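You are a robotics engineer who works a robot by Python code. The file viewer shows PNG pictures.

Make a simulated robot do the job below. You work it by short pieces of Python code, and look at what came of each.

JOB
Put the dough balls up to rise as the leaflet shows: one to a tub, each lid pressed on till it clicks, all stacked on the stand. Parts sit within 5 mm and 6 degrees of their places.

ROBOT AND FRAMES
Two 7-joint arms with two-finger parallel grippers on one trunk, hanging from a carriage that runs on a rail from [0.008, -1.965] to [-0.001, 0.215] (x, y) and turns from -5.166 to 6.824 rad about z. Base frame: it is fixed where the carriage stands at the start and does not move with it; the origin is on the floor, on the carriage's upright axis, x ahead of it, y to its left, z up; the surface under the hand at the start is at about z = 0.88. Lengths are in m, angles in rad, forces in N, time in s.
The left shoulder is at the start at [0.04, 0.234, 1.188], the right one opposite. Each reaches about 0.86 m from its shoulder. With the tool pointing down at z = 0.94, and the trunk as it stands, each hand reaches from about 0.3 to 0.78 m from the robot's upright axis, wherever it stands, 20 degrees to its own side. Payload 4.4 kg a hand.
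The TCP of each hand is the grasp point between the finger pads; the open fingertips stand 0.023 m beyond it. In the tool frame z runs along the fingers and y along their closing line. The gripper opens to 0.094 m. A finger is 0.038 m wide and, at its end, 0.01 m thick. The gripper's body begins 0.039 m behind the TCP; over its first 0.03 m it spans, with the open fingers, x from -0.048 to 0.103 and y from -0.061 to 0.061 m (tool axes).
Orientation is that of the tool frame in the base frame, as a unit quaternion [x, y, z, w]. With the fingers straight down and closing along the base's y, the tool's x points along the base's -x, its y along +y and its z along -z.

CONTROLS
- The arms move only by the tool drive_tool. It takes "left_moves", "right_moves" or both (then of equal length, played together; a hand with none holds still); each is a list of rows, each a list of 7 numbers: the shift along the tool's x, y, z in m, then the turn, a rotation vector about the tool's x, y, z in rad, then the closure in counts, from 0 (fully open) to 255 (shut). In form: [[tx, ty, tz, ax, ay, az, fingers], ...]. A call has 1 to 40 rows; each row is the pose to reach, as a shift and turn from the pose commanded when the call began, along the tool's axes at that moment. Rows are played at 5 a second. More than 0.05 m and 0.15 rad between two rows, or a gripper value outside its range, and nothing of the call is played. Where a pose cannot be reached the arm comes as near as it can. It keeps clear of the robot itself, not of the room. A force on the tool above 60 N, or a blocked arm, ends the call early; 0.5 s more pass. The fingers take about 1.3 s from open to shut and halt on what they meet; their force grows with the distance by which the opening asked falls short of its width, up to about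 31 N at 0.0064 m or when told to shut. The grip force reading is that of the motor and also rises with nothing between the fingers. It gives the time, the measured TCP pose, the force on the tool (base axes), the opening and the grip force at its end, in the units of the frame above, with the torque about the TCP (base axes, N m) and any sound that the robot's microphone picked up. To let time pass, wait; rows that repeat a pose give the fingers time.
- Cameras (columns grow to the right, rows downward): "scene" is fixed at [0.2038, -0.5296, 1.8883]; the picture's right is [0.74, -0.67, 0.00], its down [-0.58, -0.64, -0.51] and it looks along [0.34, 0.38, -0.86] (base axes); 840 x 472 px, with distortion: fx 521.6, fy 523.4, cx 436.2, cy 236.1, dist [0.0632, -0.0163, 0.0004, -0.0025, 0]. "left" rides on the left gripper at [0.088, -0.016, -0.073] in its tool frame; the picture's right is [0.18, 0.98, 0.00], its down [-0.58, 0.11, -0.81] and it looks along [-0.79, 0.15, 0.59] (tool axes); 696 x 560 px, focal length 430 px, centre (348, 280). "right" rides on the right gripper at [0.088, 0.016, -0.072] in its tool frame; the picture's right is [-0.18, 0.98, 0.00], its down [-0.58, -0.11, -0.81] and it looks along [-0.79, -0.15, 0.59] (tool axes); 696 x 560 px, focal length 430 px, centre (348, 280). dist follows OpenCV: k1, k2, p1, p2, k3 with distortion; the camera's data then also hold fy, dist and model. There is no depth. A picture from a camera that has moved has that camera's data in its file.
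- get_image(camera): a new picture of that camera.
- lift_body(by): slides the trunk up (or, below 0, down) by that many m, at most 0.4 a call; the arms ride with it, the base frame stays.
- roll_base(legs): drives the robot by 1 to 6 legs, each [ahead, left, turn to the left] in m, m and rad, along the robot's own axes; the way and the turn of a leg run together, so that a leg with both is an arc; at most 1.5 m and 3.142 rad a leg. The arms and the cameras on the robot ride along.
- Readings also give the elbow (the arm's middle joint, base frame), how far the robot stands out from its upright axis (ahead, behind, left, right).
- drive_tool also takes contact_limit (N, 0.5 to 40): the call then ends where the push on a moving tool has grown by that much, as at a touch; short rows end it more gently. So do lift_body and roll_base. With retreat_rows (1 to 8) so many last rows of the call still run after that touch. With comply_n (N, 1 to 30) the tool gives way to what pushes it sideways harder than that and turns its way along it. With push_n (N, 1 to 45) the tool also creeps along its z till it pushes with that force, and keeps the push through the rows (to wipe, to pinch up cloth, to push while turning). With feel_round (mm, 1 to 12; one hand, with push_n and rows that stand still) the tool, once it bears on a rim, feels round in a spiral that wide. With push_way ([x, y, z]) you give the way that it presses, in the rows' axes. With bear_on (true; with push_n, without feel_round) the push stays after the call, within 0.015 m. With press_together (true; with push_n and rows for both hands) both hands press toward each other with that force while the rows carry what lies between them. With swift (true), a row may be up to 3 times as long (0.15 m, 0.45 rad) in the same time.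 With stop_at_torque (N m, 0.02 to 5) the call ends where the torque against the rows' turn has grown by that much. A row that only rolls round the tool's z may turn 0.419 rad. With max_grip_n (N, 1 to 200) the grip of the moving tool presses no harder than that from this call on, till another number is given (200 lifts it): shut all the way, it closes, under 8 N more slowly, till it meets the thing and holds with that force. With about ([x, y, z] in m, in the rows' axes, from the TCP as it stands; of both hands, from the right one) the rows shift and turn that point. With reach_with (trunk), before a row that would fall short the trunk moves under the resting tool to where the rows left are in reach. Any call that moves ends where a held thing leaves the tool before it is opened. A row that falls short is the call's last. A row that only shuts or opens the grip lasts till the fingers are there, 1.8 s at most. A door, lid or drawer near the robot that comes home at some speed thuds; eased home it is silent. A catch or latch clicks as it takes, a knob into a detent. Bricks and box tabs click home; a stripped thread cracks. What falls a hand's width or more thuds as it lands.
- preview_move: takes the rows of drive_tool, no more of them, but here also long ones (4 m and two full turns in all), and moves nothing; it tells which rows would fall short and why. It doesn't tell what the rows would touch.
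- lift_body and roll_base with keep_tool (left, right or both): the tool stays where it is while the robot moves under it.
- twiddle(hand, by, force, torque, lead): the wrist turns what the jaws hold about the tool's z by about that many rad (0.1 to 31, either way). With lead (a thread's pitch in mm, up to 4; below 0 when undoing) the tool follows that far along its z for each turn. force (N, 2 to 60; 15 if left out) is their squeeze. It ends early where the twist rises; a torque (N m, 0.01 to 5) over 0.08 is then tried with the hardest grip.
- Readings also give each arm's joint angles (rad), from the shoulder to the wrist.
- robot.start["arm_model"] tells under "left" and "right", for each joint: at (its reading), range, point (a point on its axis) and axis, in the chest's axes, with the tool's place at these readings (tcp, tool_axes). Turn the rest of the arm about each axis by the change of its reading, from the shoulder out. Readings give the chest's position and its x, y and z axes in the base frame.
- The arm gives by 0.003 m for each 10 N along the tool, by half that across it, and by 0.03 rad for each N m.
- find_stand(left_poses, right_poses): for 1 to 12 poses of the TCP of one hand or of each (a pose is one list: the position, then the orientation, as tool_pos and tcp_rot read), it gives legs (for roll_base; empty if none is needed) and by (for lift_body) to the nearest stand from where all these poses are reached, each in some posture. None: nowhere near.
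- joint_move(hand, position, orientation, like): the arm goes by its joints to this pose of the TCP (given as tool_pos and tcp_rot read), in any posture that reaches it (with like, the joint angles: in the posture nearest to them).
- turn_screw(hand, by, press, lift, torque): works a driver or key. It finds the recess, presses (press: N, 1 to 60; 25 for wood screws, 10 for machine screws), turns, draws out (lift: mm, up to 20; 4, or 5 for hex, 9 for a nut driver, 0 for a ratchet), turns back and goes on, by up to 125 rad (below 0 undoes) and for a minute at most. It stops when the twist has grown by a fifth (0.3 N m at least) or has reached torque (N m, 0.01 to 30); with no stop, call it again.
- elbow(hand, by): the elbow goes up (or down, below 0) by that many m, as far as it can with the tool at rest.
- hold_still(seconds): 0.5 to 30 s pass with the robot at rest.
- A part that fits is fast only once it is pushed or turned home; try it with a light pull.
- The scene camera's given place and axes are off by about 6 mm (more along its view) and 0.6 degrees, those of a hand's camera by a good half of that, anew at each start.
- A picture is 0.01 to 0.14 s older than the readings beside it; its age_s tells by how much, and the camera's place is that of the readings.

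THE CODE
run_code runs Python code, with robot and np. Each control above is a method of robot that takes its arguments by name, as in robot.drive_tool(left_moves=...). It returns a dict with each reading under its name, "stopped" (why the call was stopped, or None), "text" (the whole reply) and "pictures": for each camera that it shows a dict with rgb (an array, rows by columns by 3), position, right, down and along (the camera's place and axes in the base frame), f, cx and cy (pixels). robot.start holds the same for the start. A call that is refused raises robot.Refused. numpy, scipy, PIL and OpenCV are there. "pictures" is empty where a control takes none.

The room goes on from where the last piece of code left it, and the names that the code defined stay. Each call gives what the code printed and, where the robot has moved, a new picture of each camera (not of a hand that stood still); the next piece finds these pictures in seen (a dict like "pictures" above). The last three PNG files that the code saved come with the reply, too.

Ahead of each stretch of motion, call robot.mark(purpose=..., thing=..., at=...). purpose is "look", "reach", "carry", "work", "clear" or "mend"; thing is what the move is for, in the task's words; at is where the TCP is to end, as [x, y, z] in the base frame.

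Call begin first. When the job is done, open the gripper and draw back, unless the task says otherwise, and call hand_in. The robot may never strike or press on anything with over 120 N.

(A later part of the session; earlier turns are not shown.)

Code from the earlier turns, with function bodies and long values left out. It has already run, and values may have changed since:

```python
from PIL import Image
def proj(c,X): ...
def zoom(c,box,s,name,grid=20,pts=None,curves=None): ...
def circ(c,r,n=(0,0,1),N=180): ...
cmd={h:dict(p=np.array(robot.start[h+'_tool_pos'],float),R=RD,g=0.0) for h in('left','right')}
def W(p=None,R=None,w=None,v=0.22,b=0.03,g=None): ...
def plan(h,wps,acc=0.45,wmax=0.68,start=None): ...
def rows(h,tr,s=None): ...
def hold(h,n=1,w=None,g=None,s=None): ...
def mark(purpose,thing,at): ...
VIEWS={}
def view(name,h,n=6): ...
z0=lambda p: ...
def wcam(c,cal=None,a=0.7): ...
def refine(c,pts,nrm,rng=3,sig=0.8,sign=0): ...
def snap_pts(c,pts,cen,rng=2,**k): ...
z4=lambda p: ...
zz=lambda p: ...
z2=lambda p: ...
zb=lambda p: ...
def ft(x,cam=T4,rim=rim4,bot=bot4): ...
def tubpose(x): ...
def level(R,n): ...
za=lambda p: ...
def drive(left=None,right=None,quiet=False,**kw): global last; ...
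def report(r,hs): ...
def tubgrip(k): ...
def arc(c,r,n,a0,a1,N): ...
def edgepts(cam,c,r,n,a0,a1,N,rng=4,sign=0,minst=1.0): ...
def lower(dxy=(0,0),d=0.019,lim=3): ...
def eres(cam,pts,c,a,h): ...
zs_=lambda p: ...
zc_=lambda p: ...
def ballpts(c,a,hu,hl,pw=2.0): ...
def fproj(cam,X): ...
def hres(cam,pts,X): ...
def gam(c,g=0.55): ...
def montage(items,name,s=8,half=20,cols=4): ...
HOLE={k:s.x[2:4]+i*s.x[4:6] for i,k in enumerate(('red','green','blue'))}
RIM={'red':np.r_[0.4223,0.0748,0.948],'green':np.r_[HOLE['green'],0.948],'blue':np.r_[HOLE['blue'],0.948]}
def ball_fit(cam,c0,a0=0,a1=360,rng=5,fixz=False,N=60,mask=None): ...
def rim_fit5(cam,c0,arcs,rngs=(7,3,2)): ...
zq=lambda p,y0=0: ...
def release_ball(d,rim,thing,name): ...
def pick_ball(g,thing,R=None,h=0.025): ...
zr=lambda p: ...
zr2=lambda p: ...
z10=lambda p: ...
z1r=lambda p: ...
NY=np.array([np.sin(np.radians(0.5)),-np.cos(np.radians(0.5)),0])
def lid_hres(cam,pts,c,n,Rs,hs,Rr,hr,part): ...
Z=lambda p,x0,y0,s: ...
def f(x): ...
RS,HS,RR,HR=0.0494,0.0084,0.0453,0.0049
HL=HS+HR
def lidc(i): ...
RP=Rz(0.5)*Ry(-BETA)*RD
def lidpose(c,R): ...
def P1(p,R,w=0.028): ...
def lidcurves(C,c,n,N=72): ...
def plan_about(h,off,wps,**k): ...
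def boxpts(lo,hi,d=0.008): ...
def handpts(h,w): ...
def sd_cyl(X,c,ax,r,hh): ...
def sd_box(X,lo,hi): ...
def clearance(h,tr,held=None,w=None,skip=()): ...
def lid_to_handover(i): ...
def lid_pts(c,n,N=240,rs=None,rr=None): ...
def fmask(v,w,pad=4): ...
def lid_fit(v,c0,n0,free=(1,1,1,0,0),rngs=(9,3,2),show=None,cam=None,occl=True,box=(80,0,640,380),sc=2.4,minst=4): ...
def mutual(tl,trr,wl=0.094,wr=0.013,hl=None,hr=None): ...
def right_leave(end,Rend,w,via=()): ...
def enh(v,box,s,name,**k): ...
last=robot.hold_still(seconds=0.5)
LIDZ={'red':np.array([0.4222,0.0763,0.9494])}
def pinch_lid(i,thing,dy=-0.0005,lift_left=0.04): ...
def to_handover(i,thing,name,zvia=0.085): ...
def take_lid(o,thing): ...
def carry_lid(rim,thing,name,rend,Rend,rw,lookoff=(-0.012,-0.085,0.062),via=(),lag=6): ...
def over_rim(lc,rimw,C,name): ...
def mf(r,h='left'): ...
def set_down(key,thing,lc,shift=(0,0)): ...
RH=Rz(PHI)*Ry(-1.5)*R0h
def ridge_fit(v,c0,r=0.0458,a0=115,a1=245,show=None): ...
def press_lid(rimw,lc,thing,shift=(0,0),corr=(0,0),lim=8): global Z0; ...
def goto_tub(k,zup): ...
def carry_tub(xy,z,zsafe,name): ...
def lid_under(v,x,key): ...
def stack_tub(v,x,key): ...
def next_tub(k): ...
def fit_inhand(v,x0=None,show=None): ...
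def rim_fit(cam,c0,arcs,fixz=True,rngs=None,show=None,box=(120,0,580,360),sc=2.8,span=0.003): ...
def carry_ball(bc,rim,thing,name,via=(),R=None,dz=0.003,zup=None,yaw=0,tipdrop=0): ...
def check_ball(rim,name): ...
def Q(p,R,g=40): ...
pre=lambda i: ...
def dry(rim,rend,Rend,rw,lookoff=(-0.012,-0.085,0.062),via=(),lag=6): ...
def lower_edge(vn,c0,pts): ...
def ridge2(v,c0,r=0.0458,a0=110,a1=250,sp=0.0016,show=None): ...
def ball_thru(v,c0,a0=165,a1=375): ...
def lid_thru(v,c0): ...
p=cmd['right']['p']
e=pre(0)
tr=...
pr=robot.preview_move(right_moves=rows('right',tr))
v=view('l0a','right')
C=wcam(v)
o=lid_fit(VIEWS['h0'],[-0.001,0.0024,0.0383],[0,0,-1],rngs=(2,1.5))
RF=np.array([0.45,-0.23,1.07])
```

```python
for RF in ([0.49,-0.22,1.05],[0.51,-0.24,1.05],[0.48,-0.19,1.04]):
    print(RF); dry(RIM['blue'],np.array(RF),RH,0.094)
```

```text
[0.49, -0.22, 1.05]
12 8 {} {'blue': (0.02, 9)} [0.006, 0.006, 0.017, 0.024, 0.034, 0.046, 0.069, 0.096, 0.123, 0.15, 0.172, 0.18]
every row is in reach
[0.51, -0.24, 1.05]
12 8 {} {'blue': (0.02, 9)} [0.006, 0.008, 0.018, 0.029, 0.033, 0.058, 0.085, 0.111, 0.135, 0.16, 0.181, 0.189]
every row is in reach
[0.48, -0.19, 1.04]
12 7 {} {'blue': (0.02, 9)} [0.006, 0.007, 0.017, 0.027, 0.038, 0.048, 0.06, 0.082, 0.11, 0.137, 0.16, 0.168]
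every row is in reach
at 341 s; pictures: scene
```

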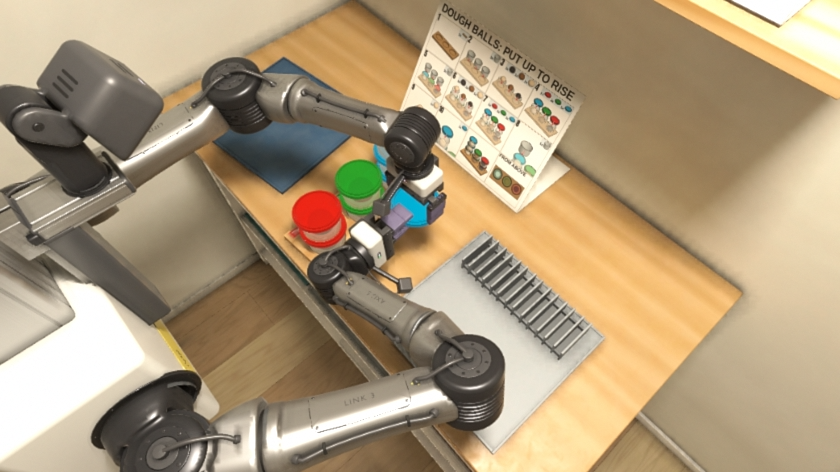

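```python
RF=np.array([0.49,-0.22,1.05])
lc,rimw,C=carry_lid(RIM['blue'],'blue lid','b3look',RF,RH,0.094)
print(lc,rimw,lower_edge('b3look',np.array([0.6447,0.0938,1.0101]),(590,50)),ball_fit(C,np.r_[rimw[:2]+[0.001,0],rimw[2]-0.043],-45,110,rng=5,fixz=True)[:2])
```

```text
{} {'blue': (0.02, 9)} [0.006, 0.006, 0.017, 0.024, 0.034, 0.046, 0.069, 0.096, 0.123, 0.15, 0.172, 0.18]
t=345.0 left p=[0.6319 0.0083 1.1338] err_mm=[-0.6 -0.8  1.6] rot_err=[-0.01  0.23 -0.07] F=[-0.2, -0.5, -0.3] T=[-0.01, 0.01, 0.01] w=0.0896 gf=18.5 q=[1.737, 0.101, -1.51, 0.993, 1.67, -1.73, 0.99]
t=345.0 right p=[ 0.4899 -0.2192  1.0501] err_mm=[-0.1  0.8  0.1] rot_err=[ 0.16  0.25 -0.18] F=[0.2, -0.2, 0.6] T=[0.0, -0.02, -0.01] w=0.0939 gf=0.2 q=[1.628, 0.972, -2.135, 2.396, -0.456, -1.417, 0.379]
lid in hand (array([ 0.0001, -0.    ,  0.026 , -0.0037,  0.0022]), 0.06, 71)
rim (array([0.6437, 0.0932, 1.0702]), 0.31, 42) (array([0.6439, 0.0938, 1.0696]), 0.28, 41)
[ 0.0001 -0.      0.026 ] [0.6437 0.0932 1.0702] (array([0.6438, 0.0934]), np.float64(0.12007670285652239), 36) (array([0.6445, 0.0938, 1.0272]), np.float64(0.7258005968224692))
at 345 s; pictures: scene, right, left, a.png
```

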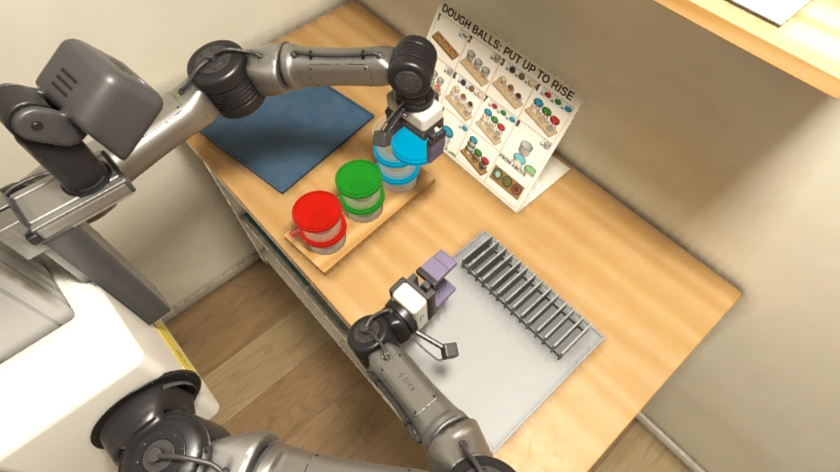

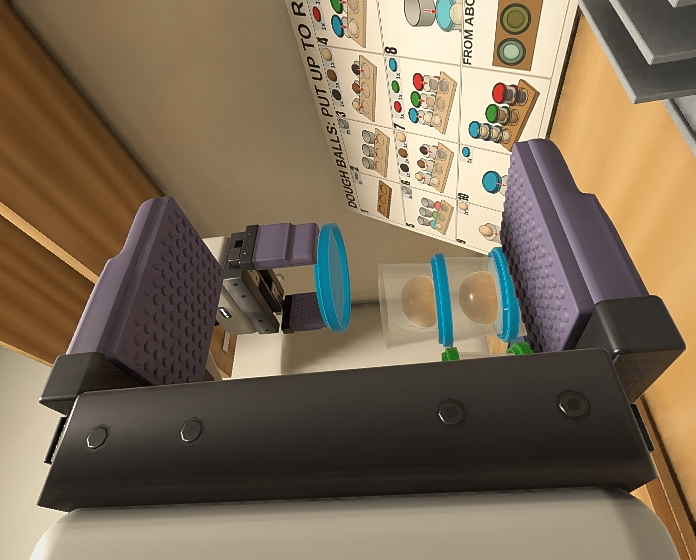

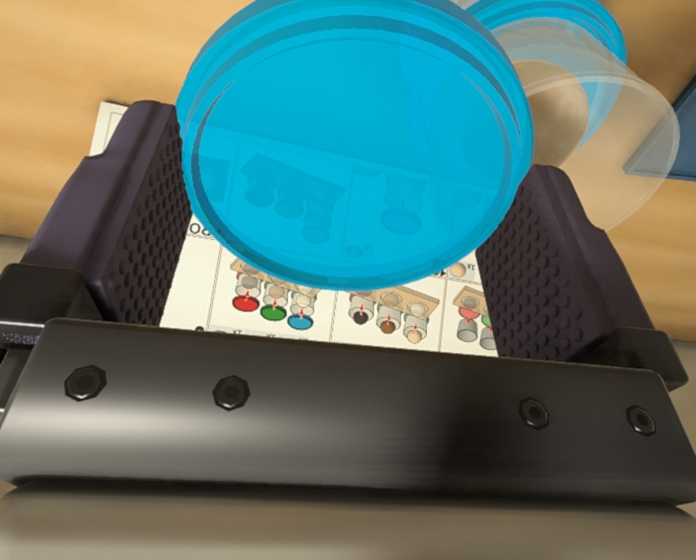

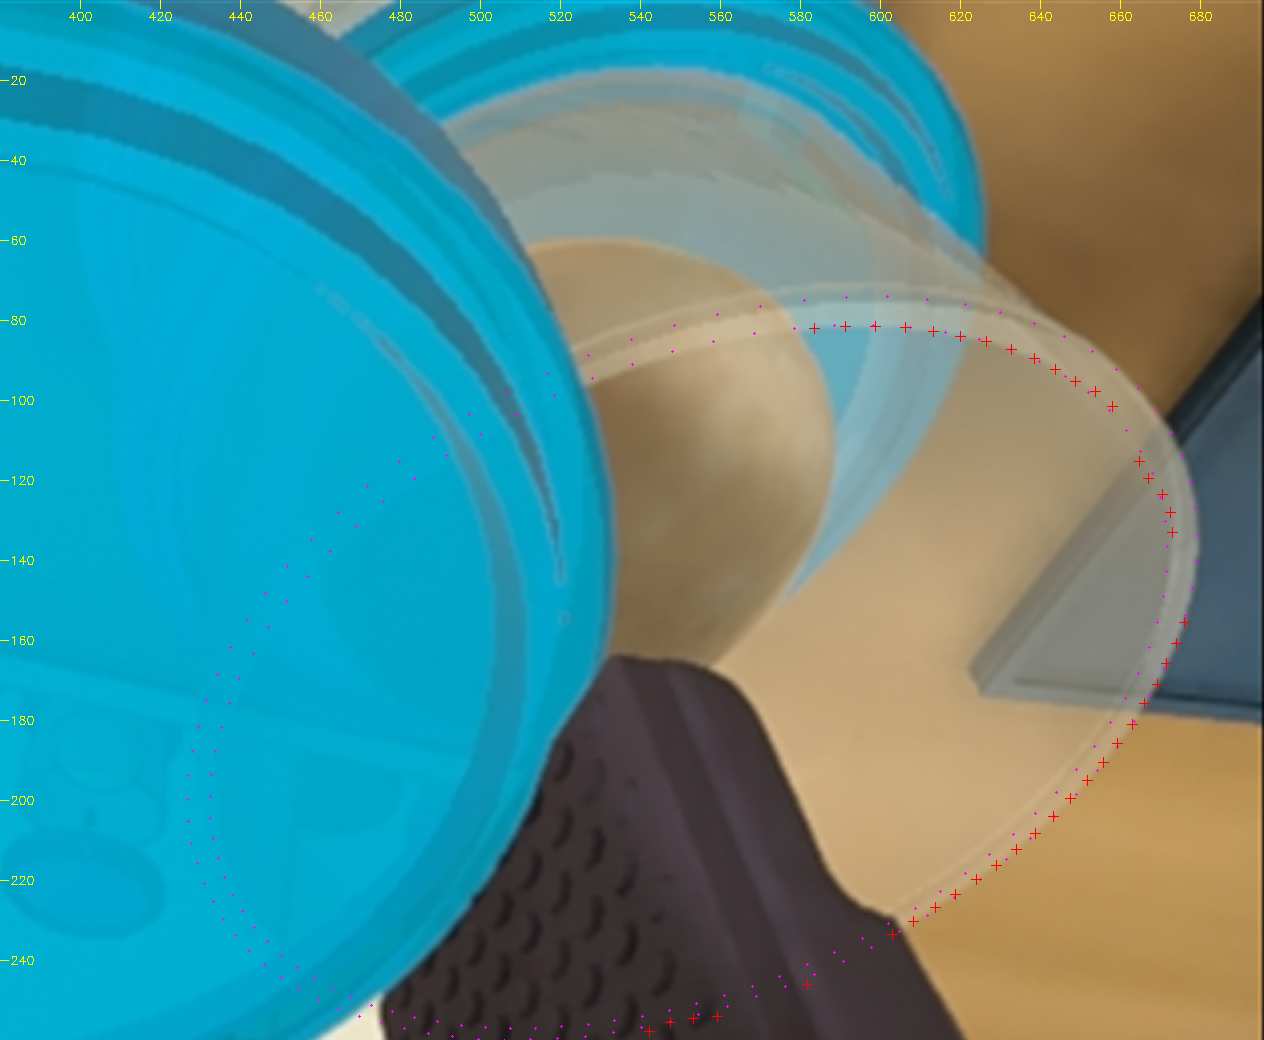

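```python
rimw=np.array([0.6437,0.0929,1.0699])
v=over_rim(lc,rimw,C,'b3over')
zt_=0.5*(last['left_tool_pos'][2]+cmd['left']['p'][2])-rimw[2]
print(ridge2(v,np.r_[lc[:2],zt_],a0=112,a1=225,show='b.png'),ridge2(v,np.r_[lc[:2],zt_],a0=135,a1=248),lc,ball_thru(v,[0,0,zt_+0.043]),lid_thru(v,[0,0,zt_+0.06]))
```

```text
t=346.8 left p=[0.6442 0.0913 1.1071] err_mm=[ 0.3 -1.8  0.6] rot_err=[-0.01  0.34 -0.07] F=[0.2, 0.5, 0.4] T=[0.01, 0.03, -0.01] w=0.0896 gf=18.6 q=[1.693, 0.284, -1.522, 1.11, 1.642, -1.702, 0.92]
lid world [0.6437 0.0925 1.0807]
(array([-0.0015,  0.0012,  0.0369]), np.float64(1.42)) (array([-0.0015,  0.0013,  0.0369]), np.float64(1.52)) [ 0.0001 -0.      0.026 ] (array([-0.0007,  0.0008,  0.0799]), np.float64(3.0)) (array([ 0.2,  0.8, 96.9]), np.float64(2.9))
at 347 s; pictures: scene, left, c.png, b.png
```

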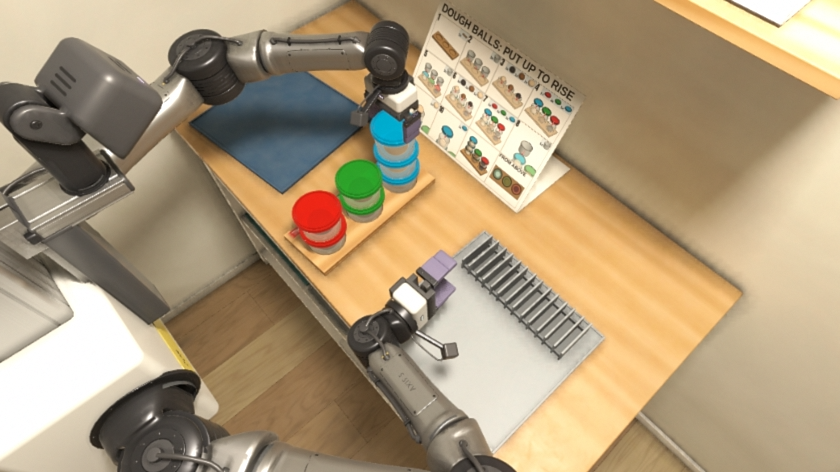

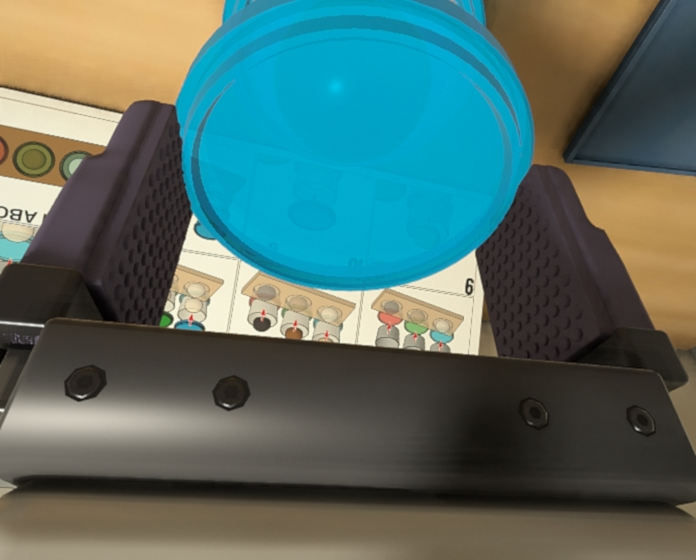

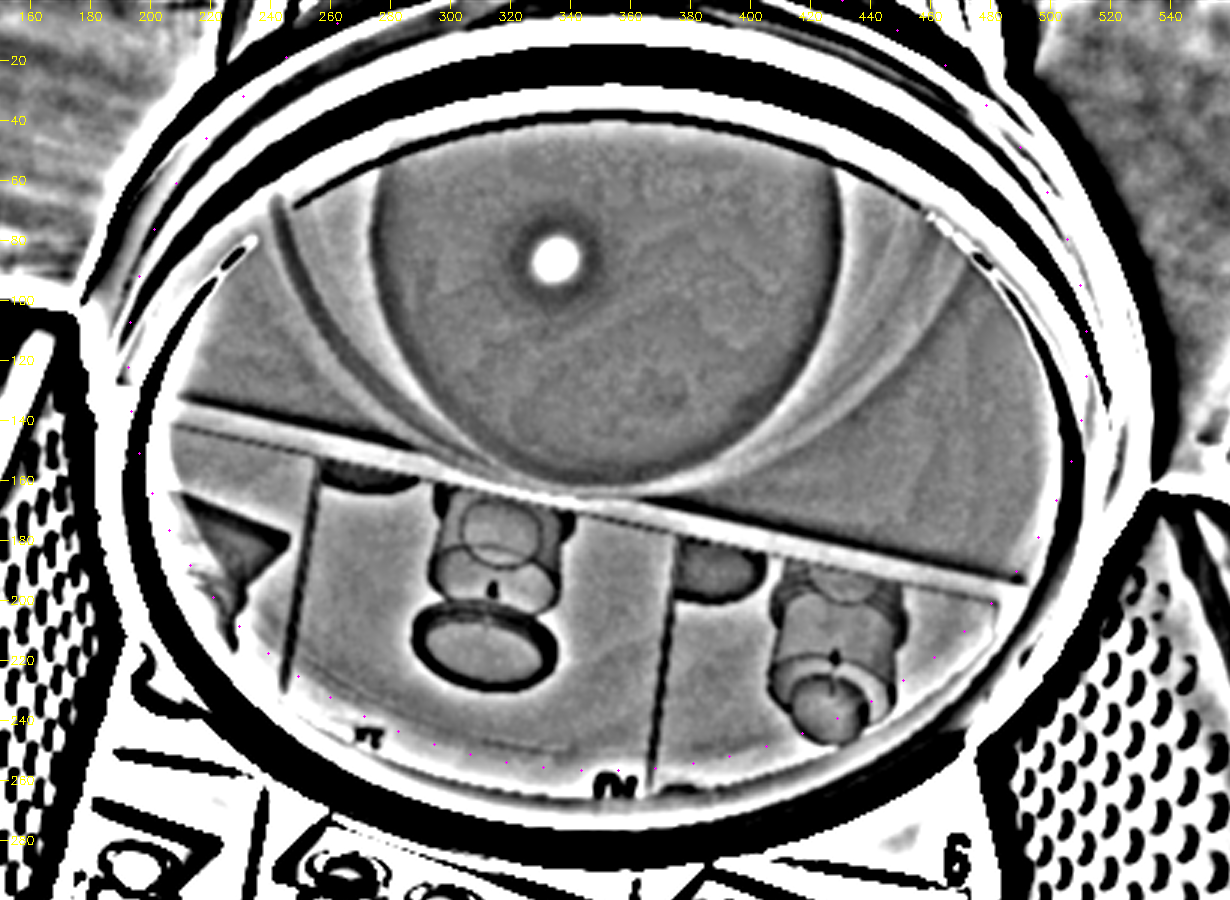

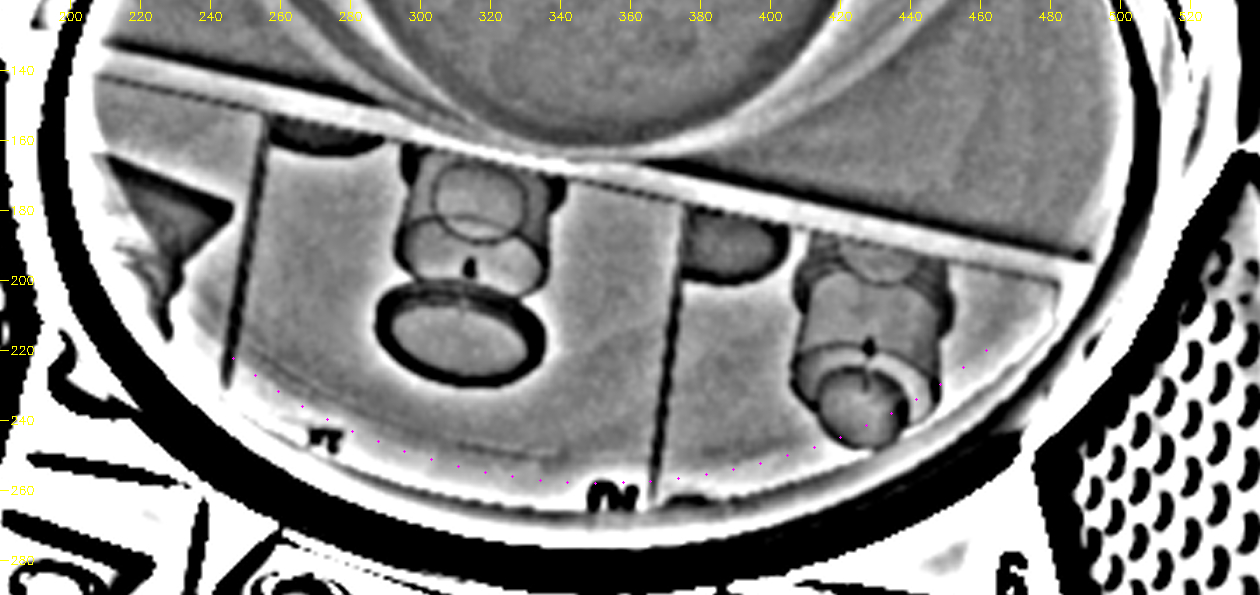

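```python
print('blue2 over',ball_thru(VIEWS['b2over'],[0,0,0.0357+0.043]),'pressed',ball_thru(VIEWS['pa'],[0,0,0.0270+0.043]),lid_thru(VIEWS['pa'],[0,0,0.027+0.06]))
vr=view('side','right',10); zoom(gam(vr,.8),(340,230,460,370),8,'a.png',grid=10)
```

```text
blue2 over (array([-0.0007,  0.0018,  0.0787]), np.float64(2.99)) pressed (array([-0.0005,  0.002 ,  0.07  ]), np.float64(2.92)) (array([ 0.4,  0.4, 87. ]), np.float64(2.24))
at 347 s; pictures: a.png
```

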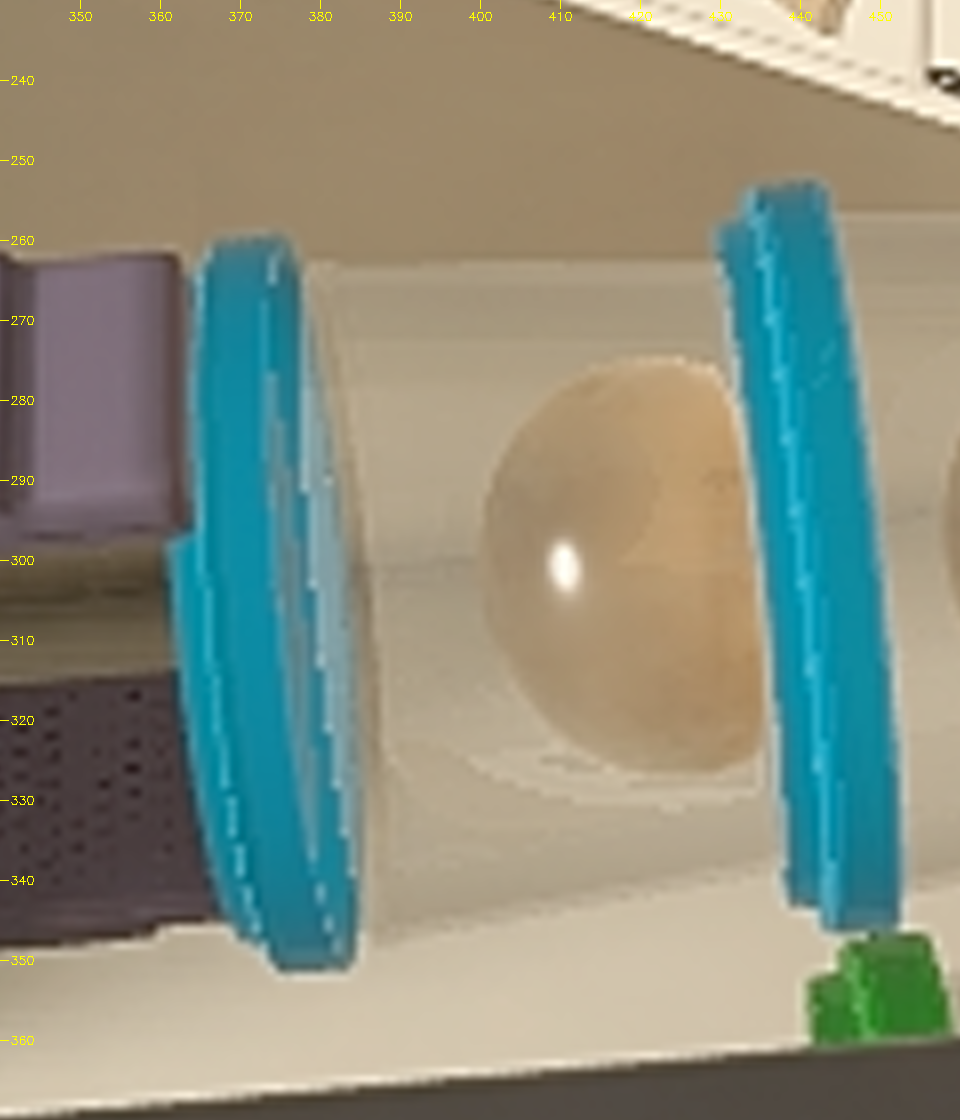

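```python
ok=press_lid(rimw,lc,'blue lid',corr=(0,0)); print(ok)
vr=view('side2','right',10); zoom(gam(vr,.8),(340,230,460,370),6,'a.png',grid=10)
```

```text
t=349.3 left p=[0.6446 0.0911 1.0964] err_mm=[ 0.7 -2.   4.3] rot_err=[-0.12  0.11 -0.07] F=[0.5, -0.3, 5.9] T=[0.0, -0.06, 0.01] w=0.0896 gf=18.1 q=[1.677, 0.29, -1.524, 1.126, 1.63, -1.684, 0.927]
   >> heard: snap
z over home mm -0.7 snap True
t=350.1 left p=[0.6451 0.091  1.0962] err_mm=[ 1.2 -2.1  6.6] rot_err=[-0.12  0.11 -0.07] F=[0.0, 0.1, 8.0] T=[-0.01, 0.03, 0.01] w=0.0896 gf=18.3 q=[1.676, 0.288, -1.524, 1.124, 1.628, -1.686, 0.925]
['left_mean force: [-0.63, 0.22, 8.85]']
pressed (array([ 0.0002,  0.    ,  0.0259, -0.0045,  0.0018]), 0.02, 71)
t=351.1 left p=[0.6437 0.0913 1.1008] err_mm=[-0.2 -1.8  0.2] rot_err=[ 0.1   0.23 -0.07] F=[-0.4, -0.2, -1.2] T=[-0.01, 0.01, 0.01] w=0.0896 gf=18.2 q=[1.682, 0.286, -1.517, 1.119, 1.632, -1.698, 0.923]
lifted (array([ 0.0002, -0.    ,  0.0259,  0.0006,  0.0029]), 0.03, 71)
True
at 351 s; pictures: scene, left, b.png, a.png
```

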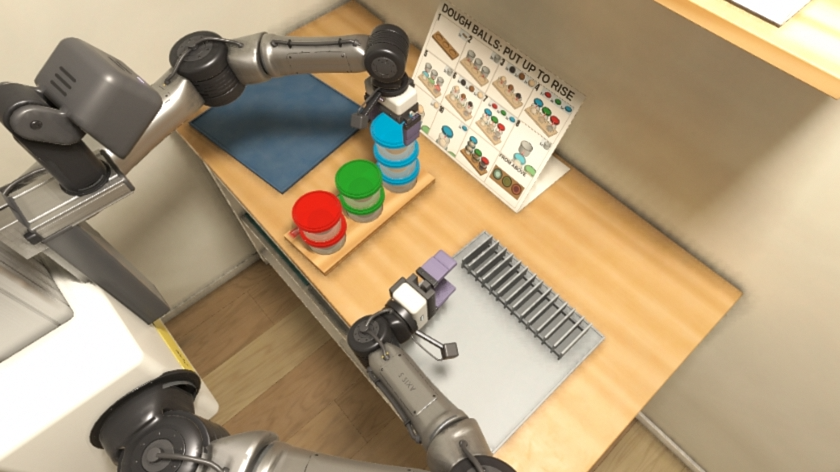

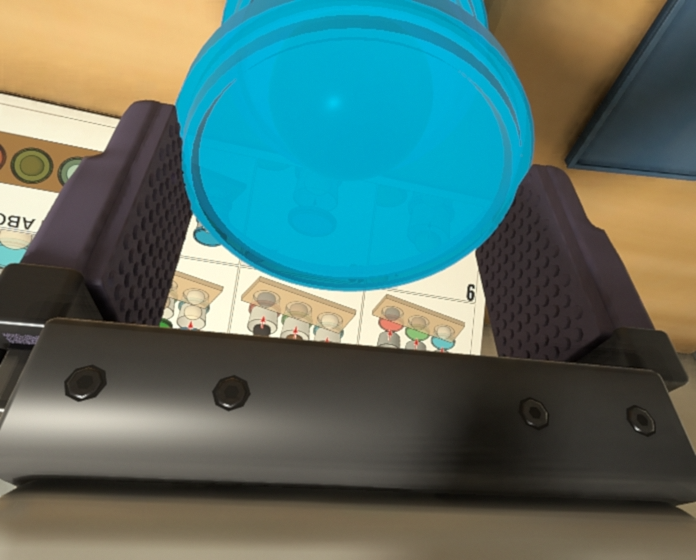

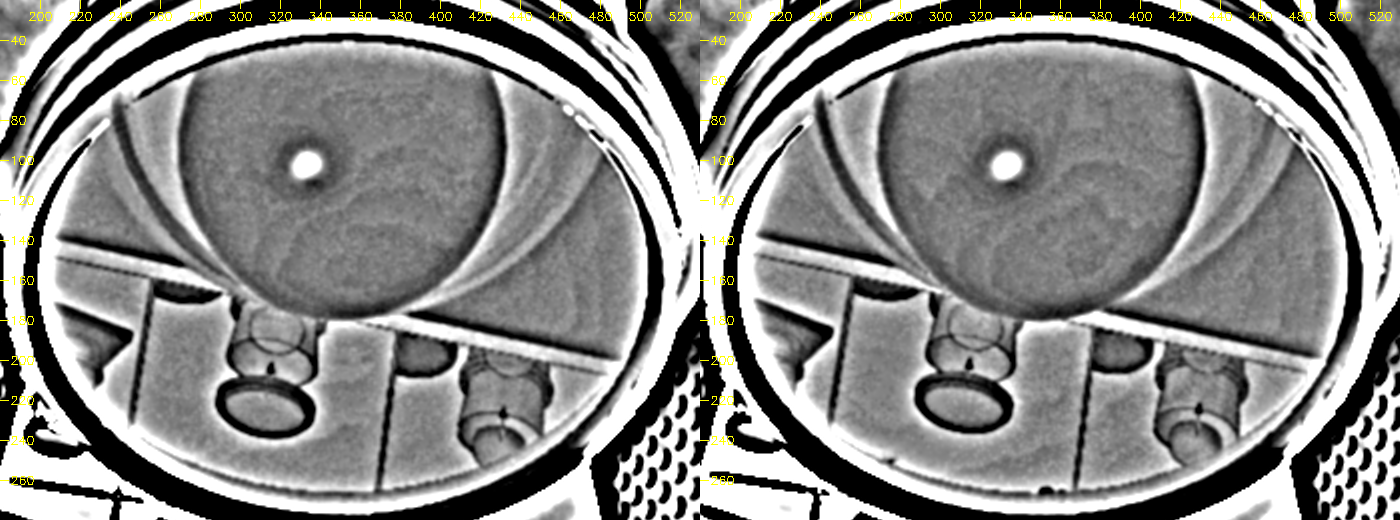

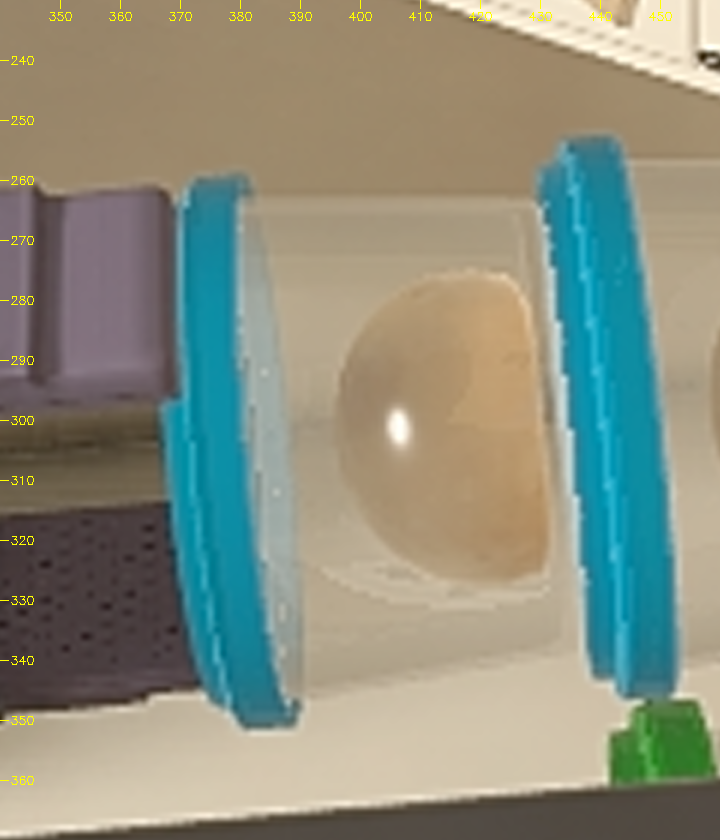

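```python
set_down('blue','blue lid',lc,shift=(0.0002,0.0006))
assert np.hypot(*(LIDZ['blue'][:2]-HOLE['blue']))<0.0035 and abs(LIDZ['blue'][2]-1.0708)<0.002
p=cmd['left']['p']; LF=np.array([0.47,0.28,1.15])
tl=plan('left',[W(p+[0,0,0.042],v=0.1,b=0.015),W(LF)])
print(clearance('left',tl[2:])); pr=robot.preview_move(left_moves=rows('left',tl)); assert 'every row is in reach' in pr['text']
mark('clear','blue lid',LF)
drive(left=tl)
vs=view('fs','scene',10); vl=view('fl','left',8); vr=view('fr','right',8)
zoom(vs,(270,90,450,280),5.5,'a.png')
zoom(gam(vr,.8),(340,220,560,380),5,'b.png',grid=20)
```

```text
t=352.7 left p=[0.6443 0.0922 1.097 ] err_mm=[ 0.2 -1.5  0.9] rot_err=[ 0.11  0.12 -0.07] F=[-0.6, -0.2, -0.4] T=[0.03, 0.01, 0.02] w=0.0939 gf=0.1 q=[1.676, 0.29, -1.518, 1.121, 1.628, -1.693, 0.923]
lid rests at [0.6437 0.093  1.0702] off place mm [-0.5 -1.3] tilt [0.2 0.2]
{}
t=355.1 left p=[0.4717 0.2789 1.1527] err_mm=[ 1.7 -1.1  2.7] rot_err=[ 0.22  0.12 -0.07] F=[-0.7, -0.4, 0.6] T=[0.01, 0.01, 0.0] w=0.0939 gf=0.1 q=[1.812, 0.965, -1.475, 1.915, 1.806, -1.801, 1.068]
at 355 s; pictures: scene, left, a.png, b.png
```

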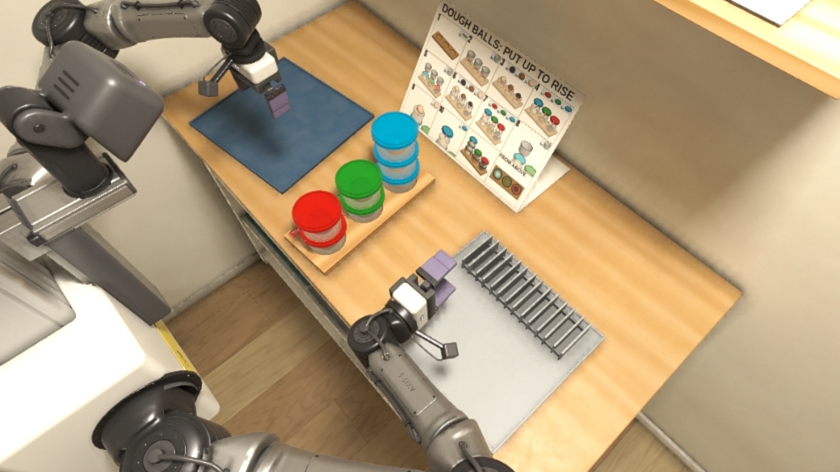

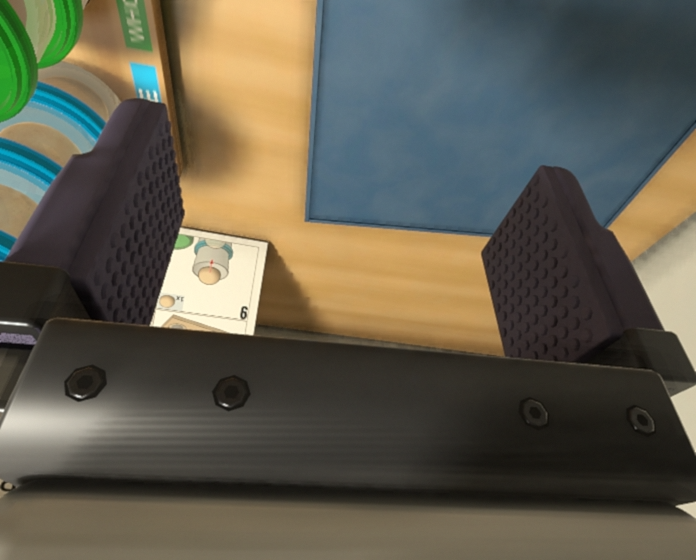

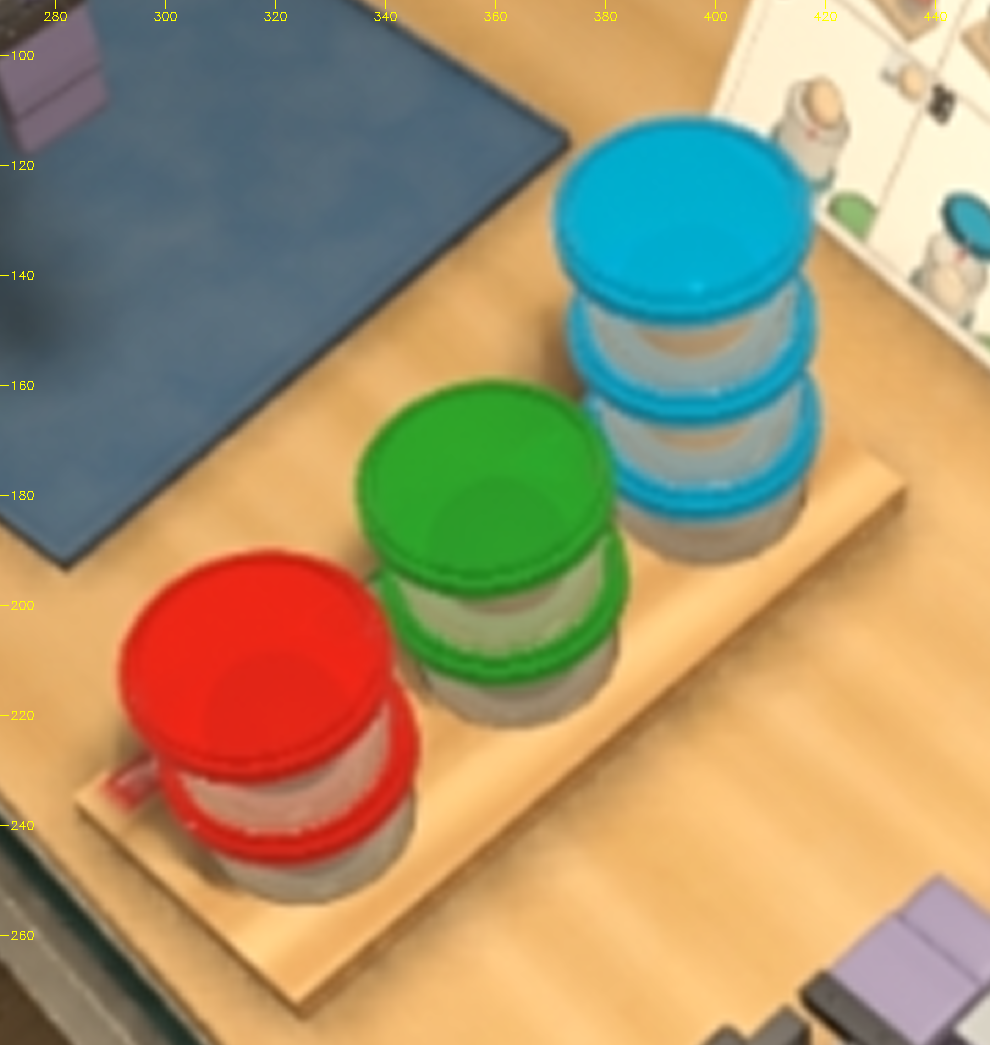

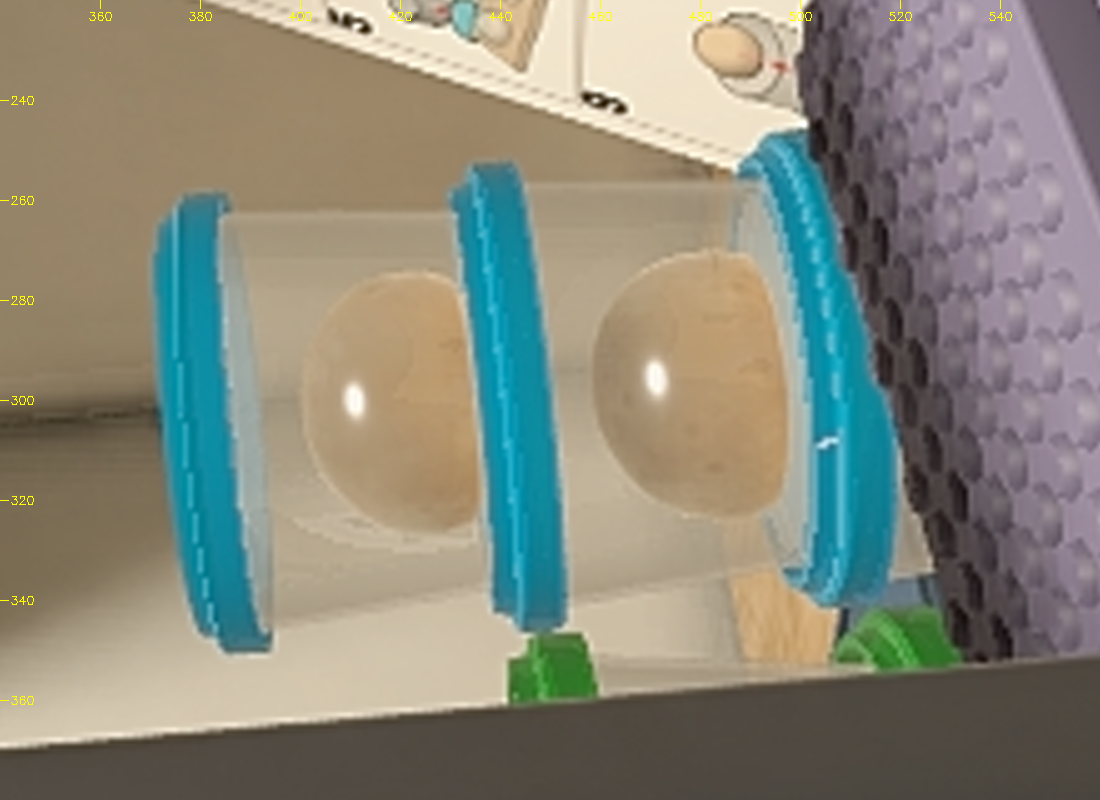

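```python
s0=robot.start['pictures']['scene']['rgb'].astype(float); s1=vs['rgb'].astype(float)
Image.fromarray(np.vstack([s0,s1,np.clip(np.abs(s0-s1)*3,0,255)]).astype(np.uint8)).save('b.png')
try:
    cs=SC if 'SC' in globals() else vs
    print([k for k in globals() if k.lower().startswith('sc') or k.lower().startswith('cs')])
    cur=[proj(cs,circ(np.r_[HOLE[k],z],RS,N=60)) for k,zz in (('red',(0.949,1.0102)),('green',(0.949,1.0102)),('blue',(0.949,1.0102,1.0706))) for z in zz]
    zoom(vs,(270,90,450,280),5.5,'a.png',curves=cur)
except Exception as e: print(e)
for k in LIDZ: print(k,np.round((LIDZ[k][:2]-HOLE[k])*1e3,1),round(LIDZ[k][2],4))
print(last['left_gripper_width'],last['right_gripper_width'])
```

```text
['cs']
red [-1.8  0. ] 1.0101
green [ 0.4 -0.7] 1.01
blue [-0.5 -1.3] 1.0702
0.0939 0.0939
at 355 s; pictures: b.png, a.png
```

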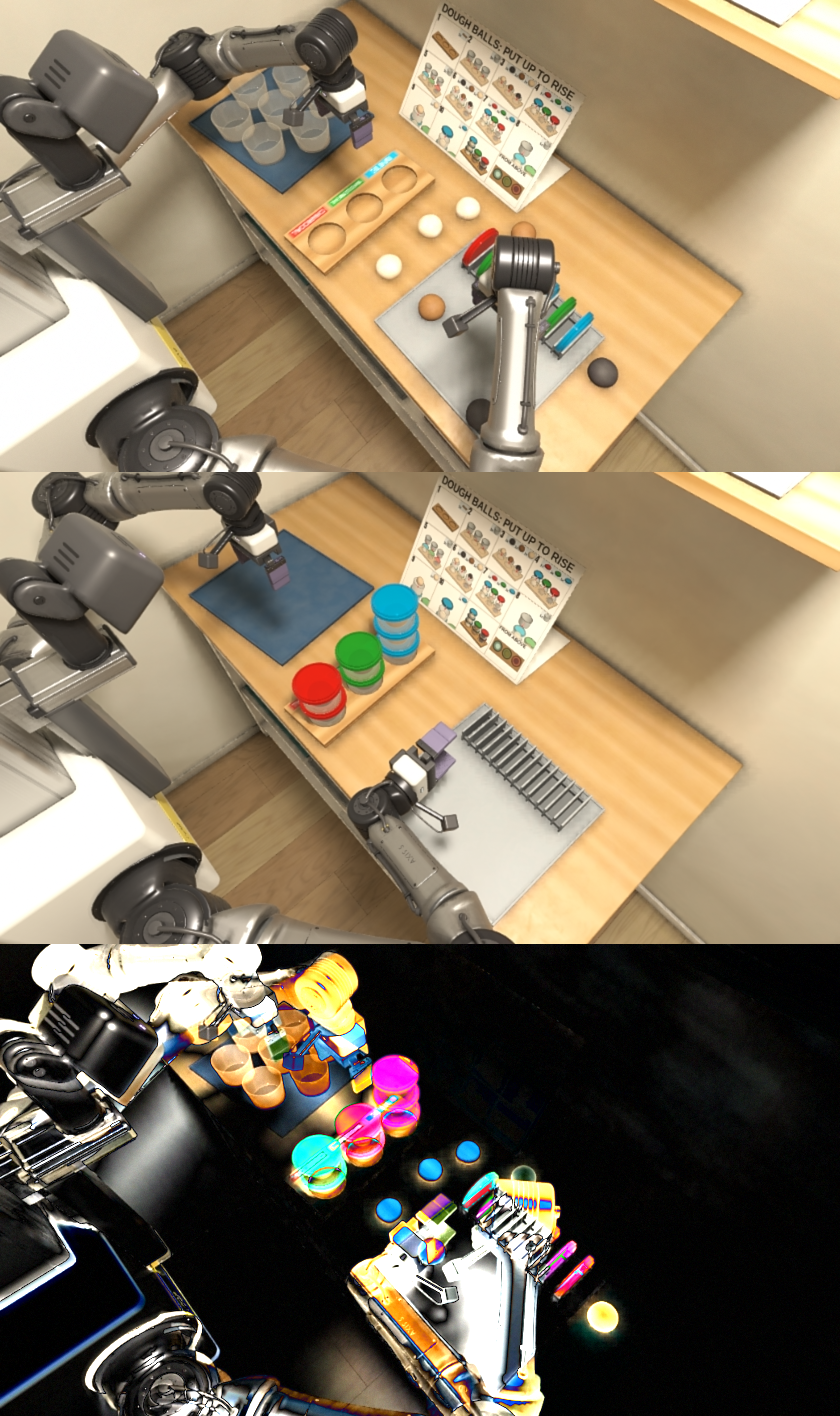

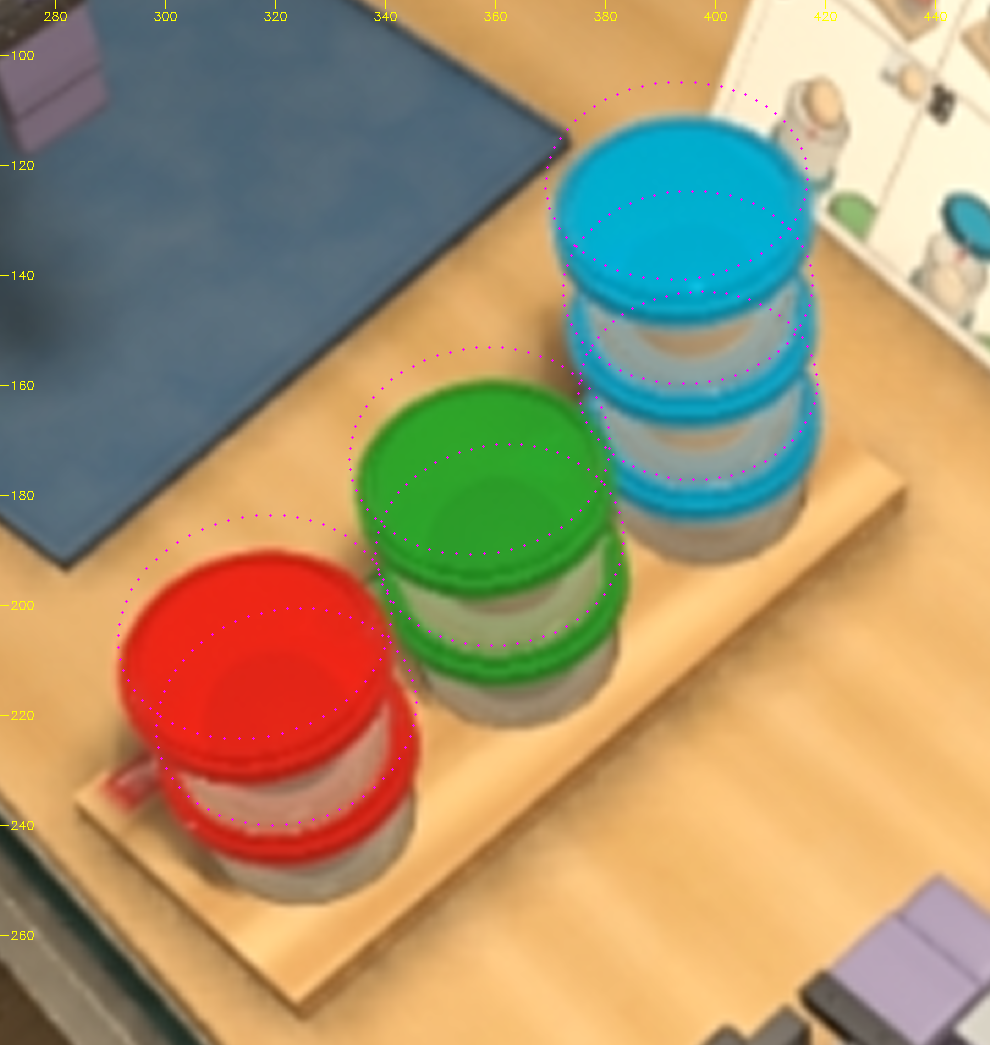

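```python
c0=dict(vs); c0['rgb']=robot.start['pictures']['scene']['rgb']
zoom(c0,(280,140,450,280),5.5,'a.png',curves=[proj(vs,circ(np.r_[HOLE[k],0.897],0.042,N=60)) for k in HOLE])
```

```text
at 355 s; pictures: a.png
```

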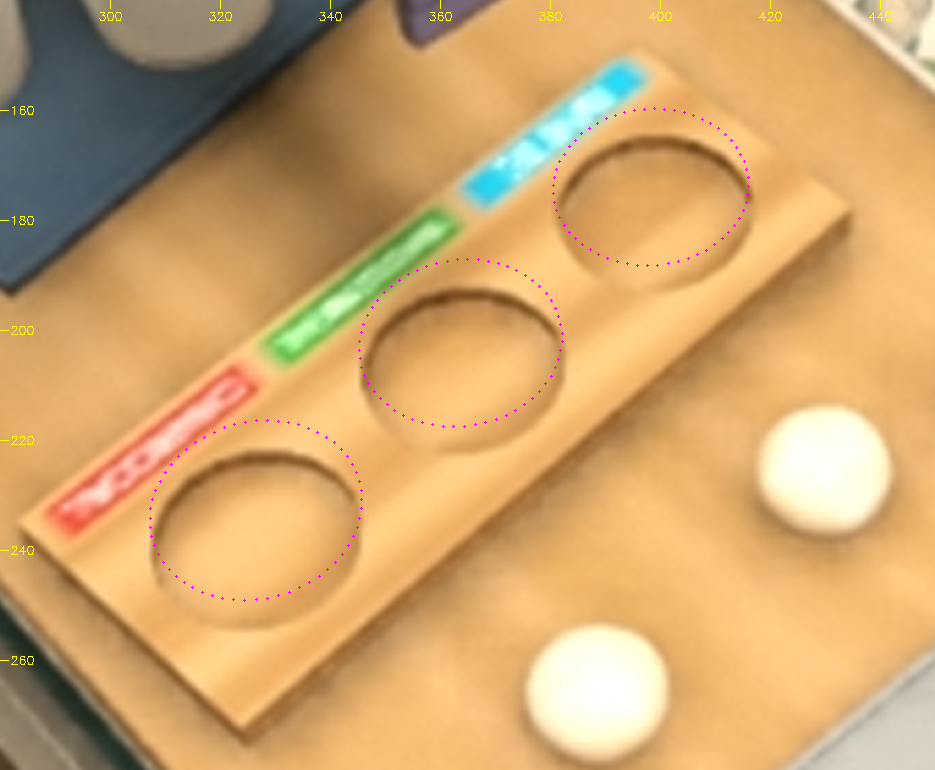

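Request:
hand_in()

```text
Handed in.
```

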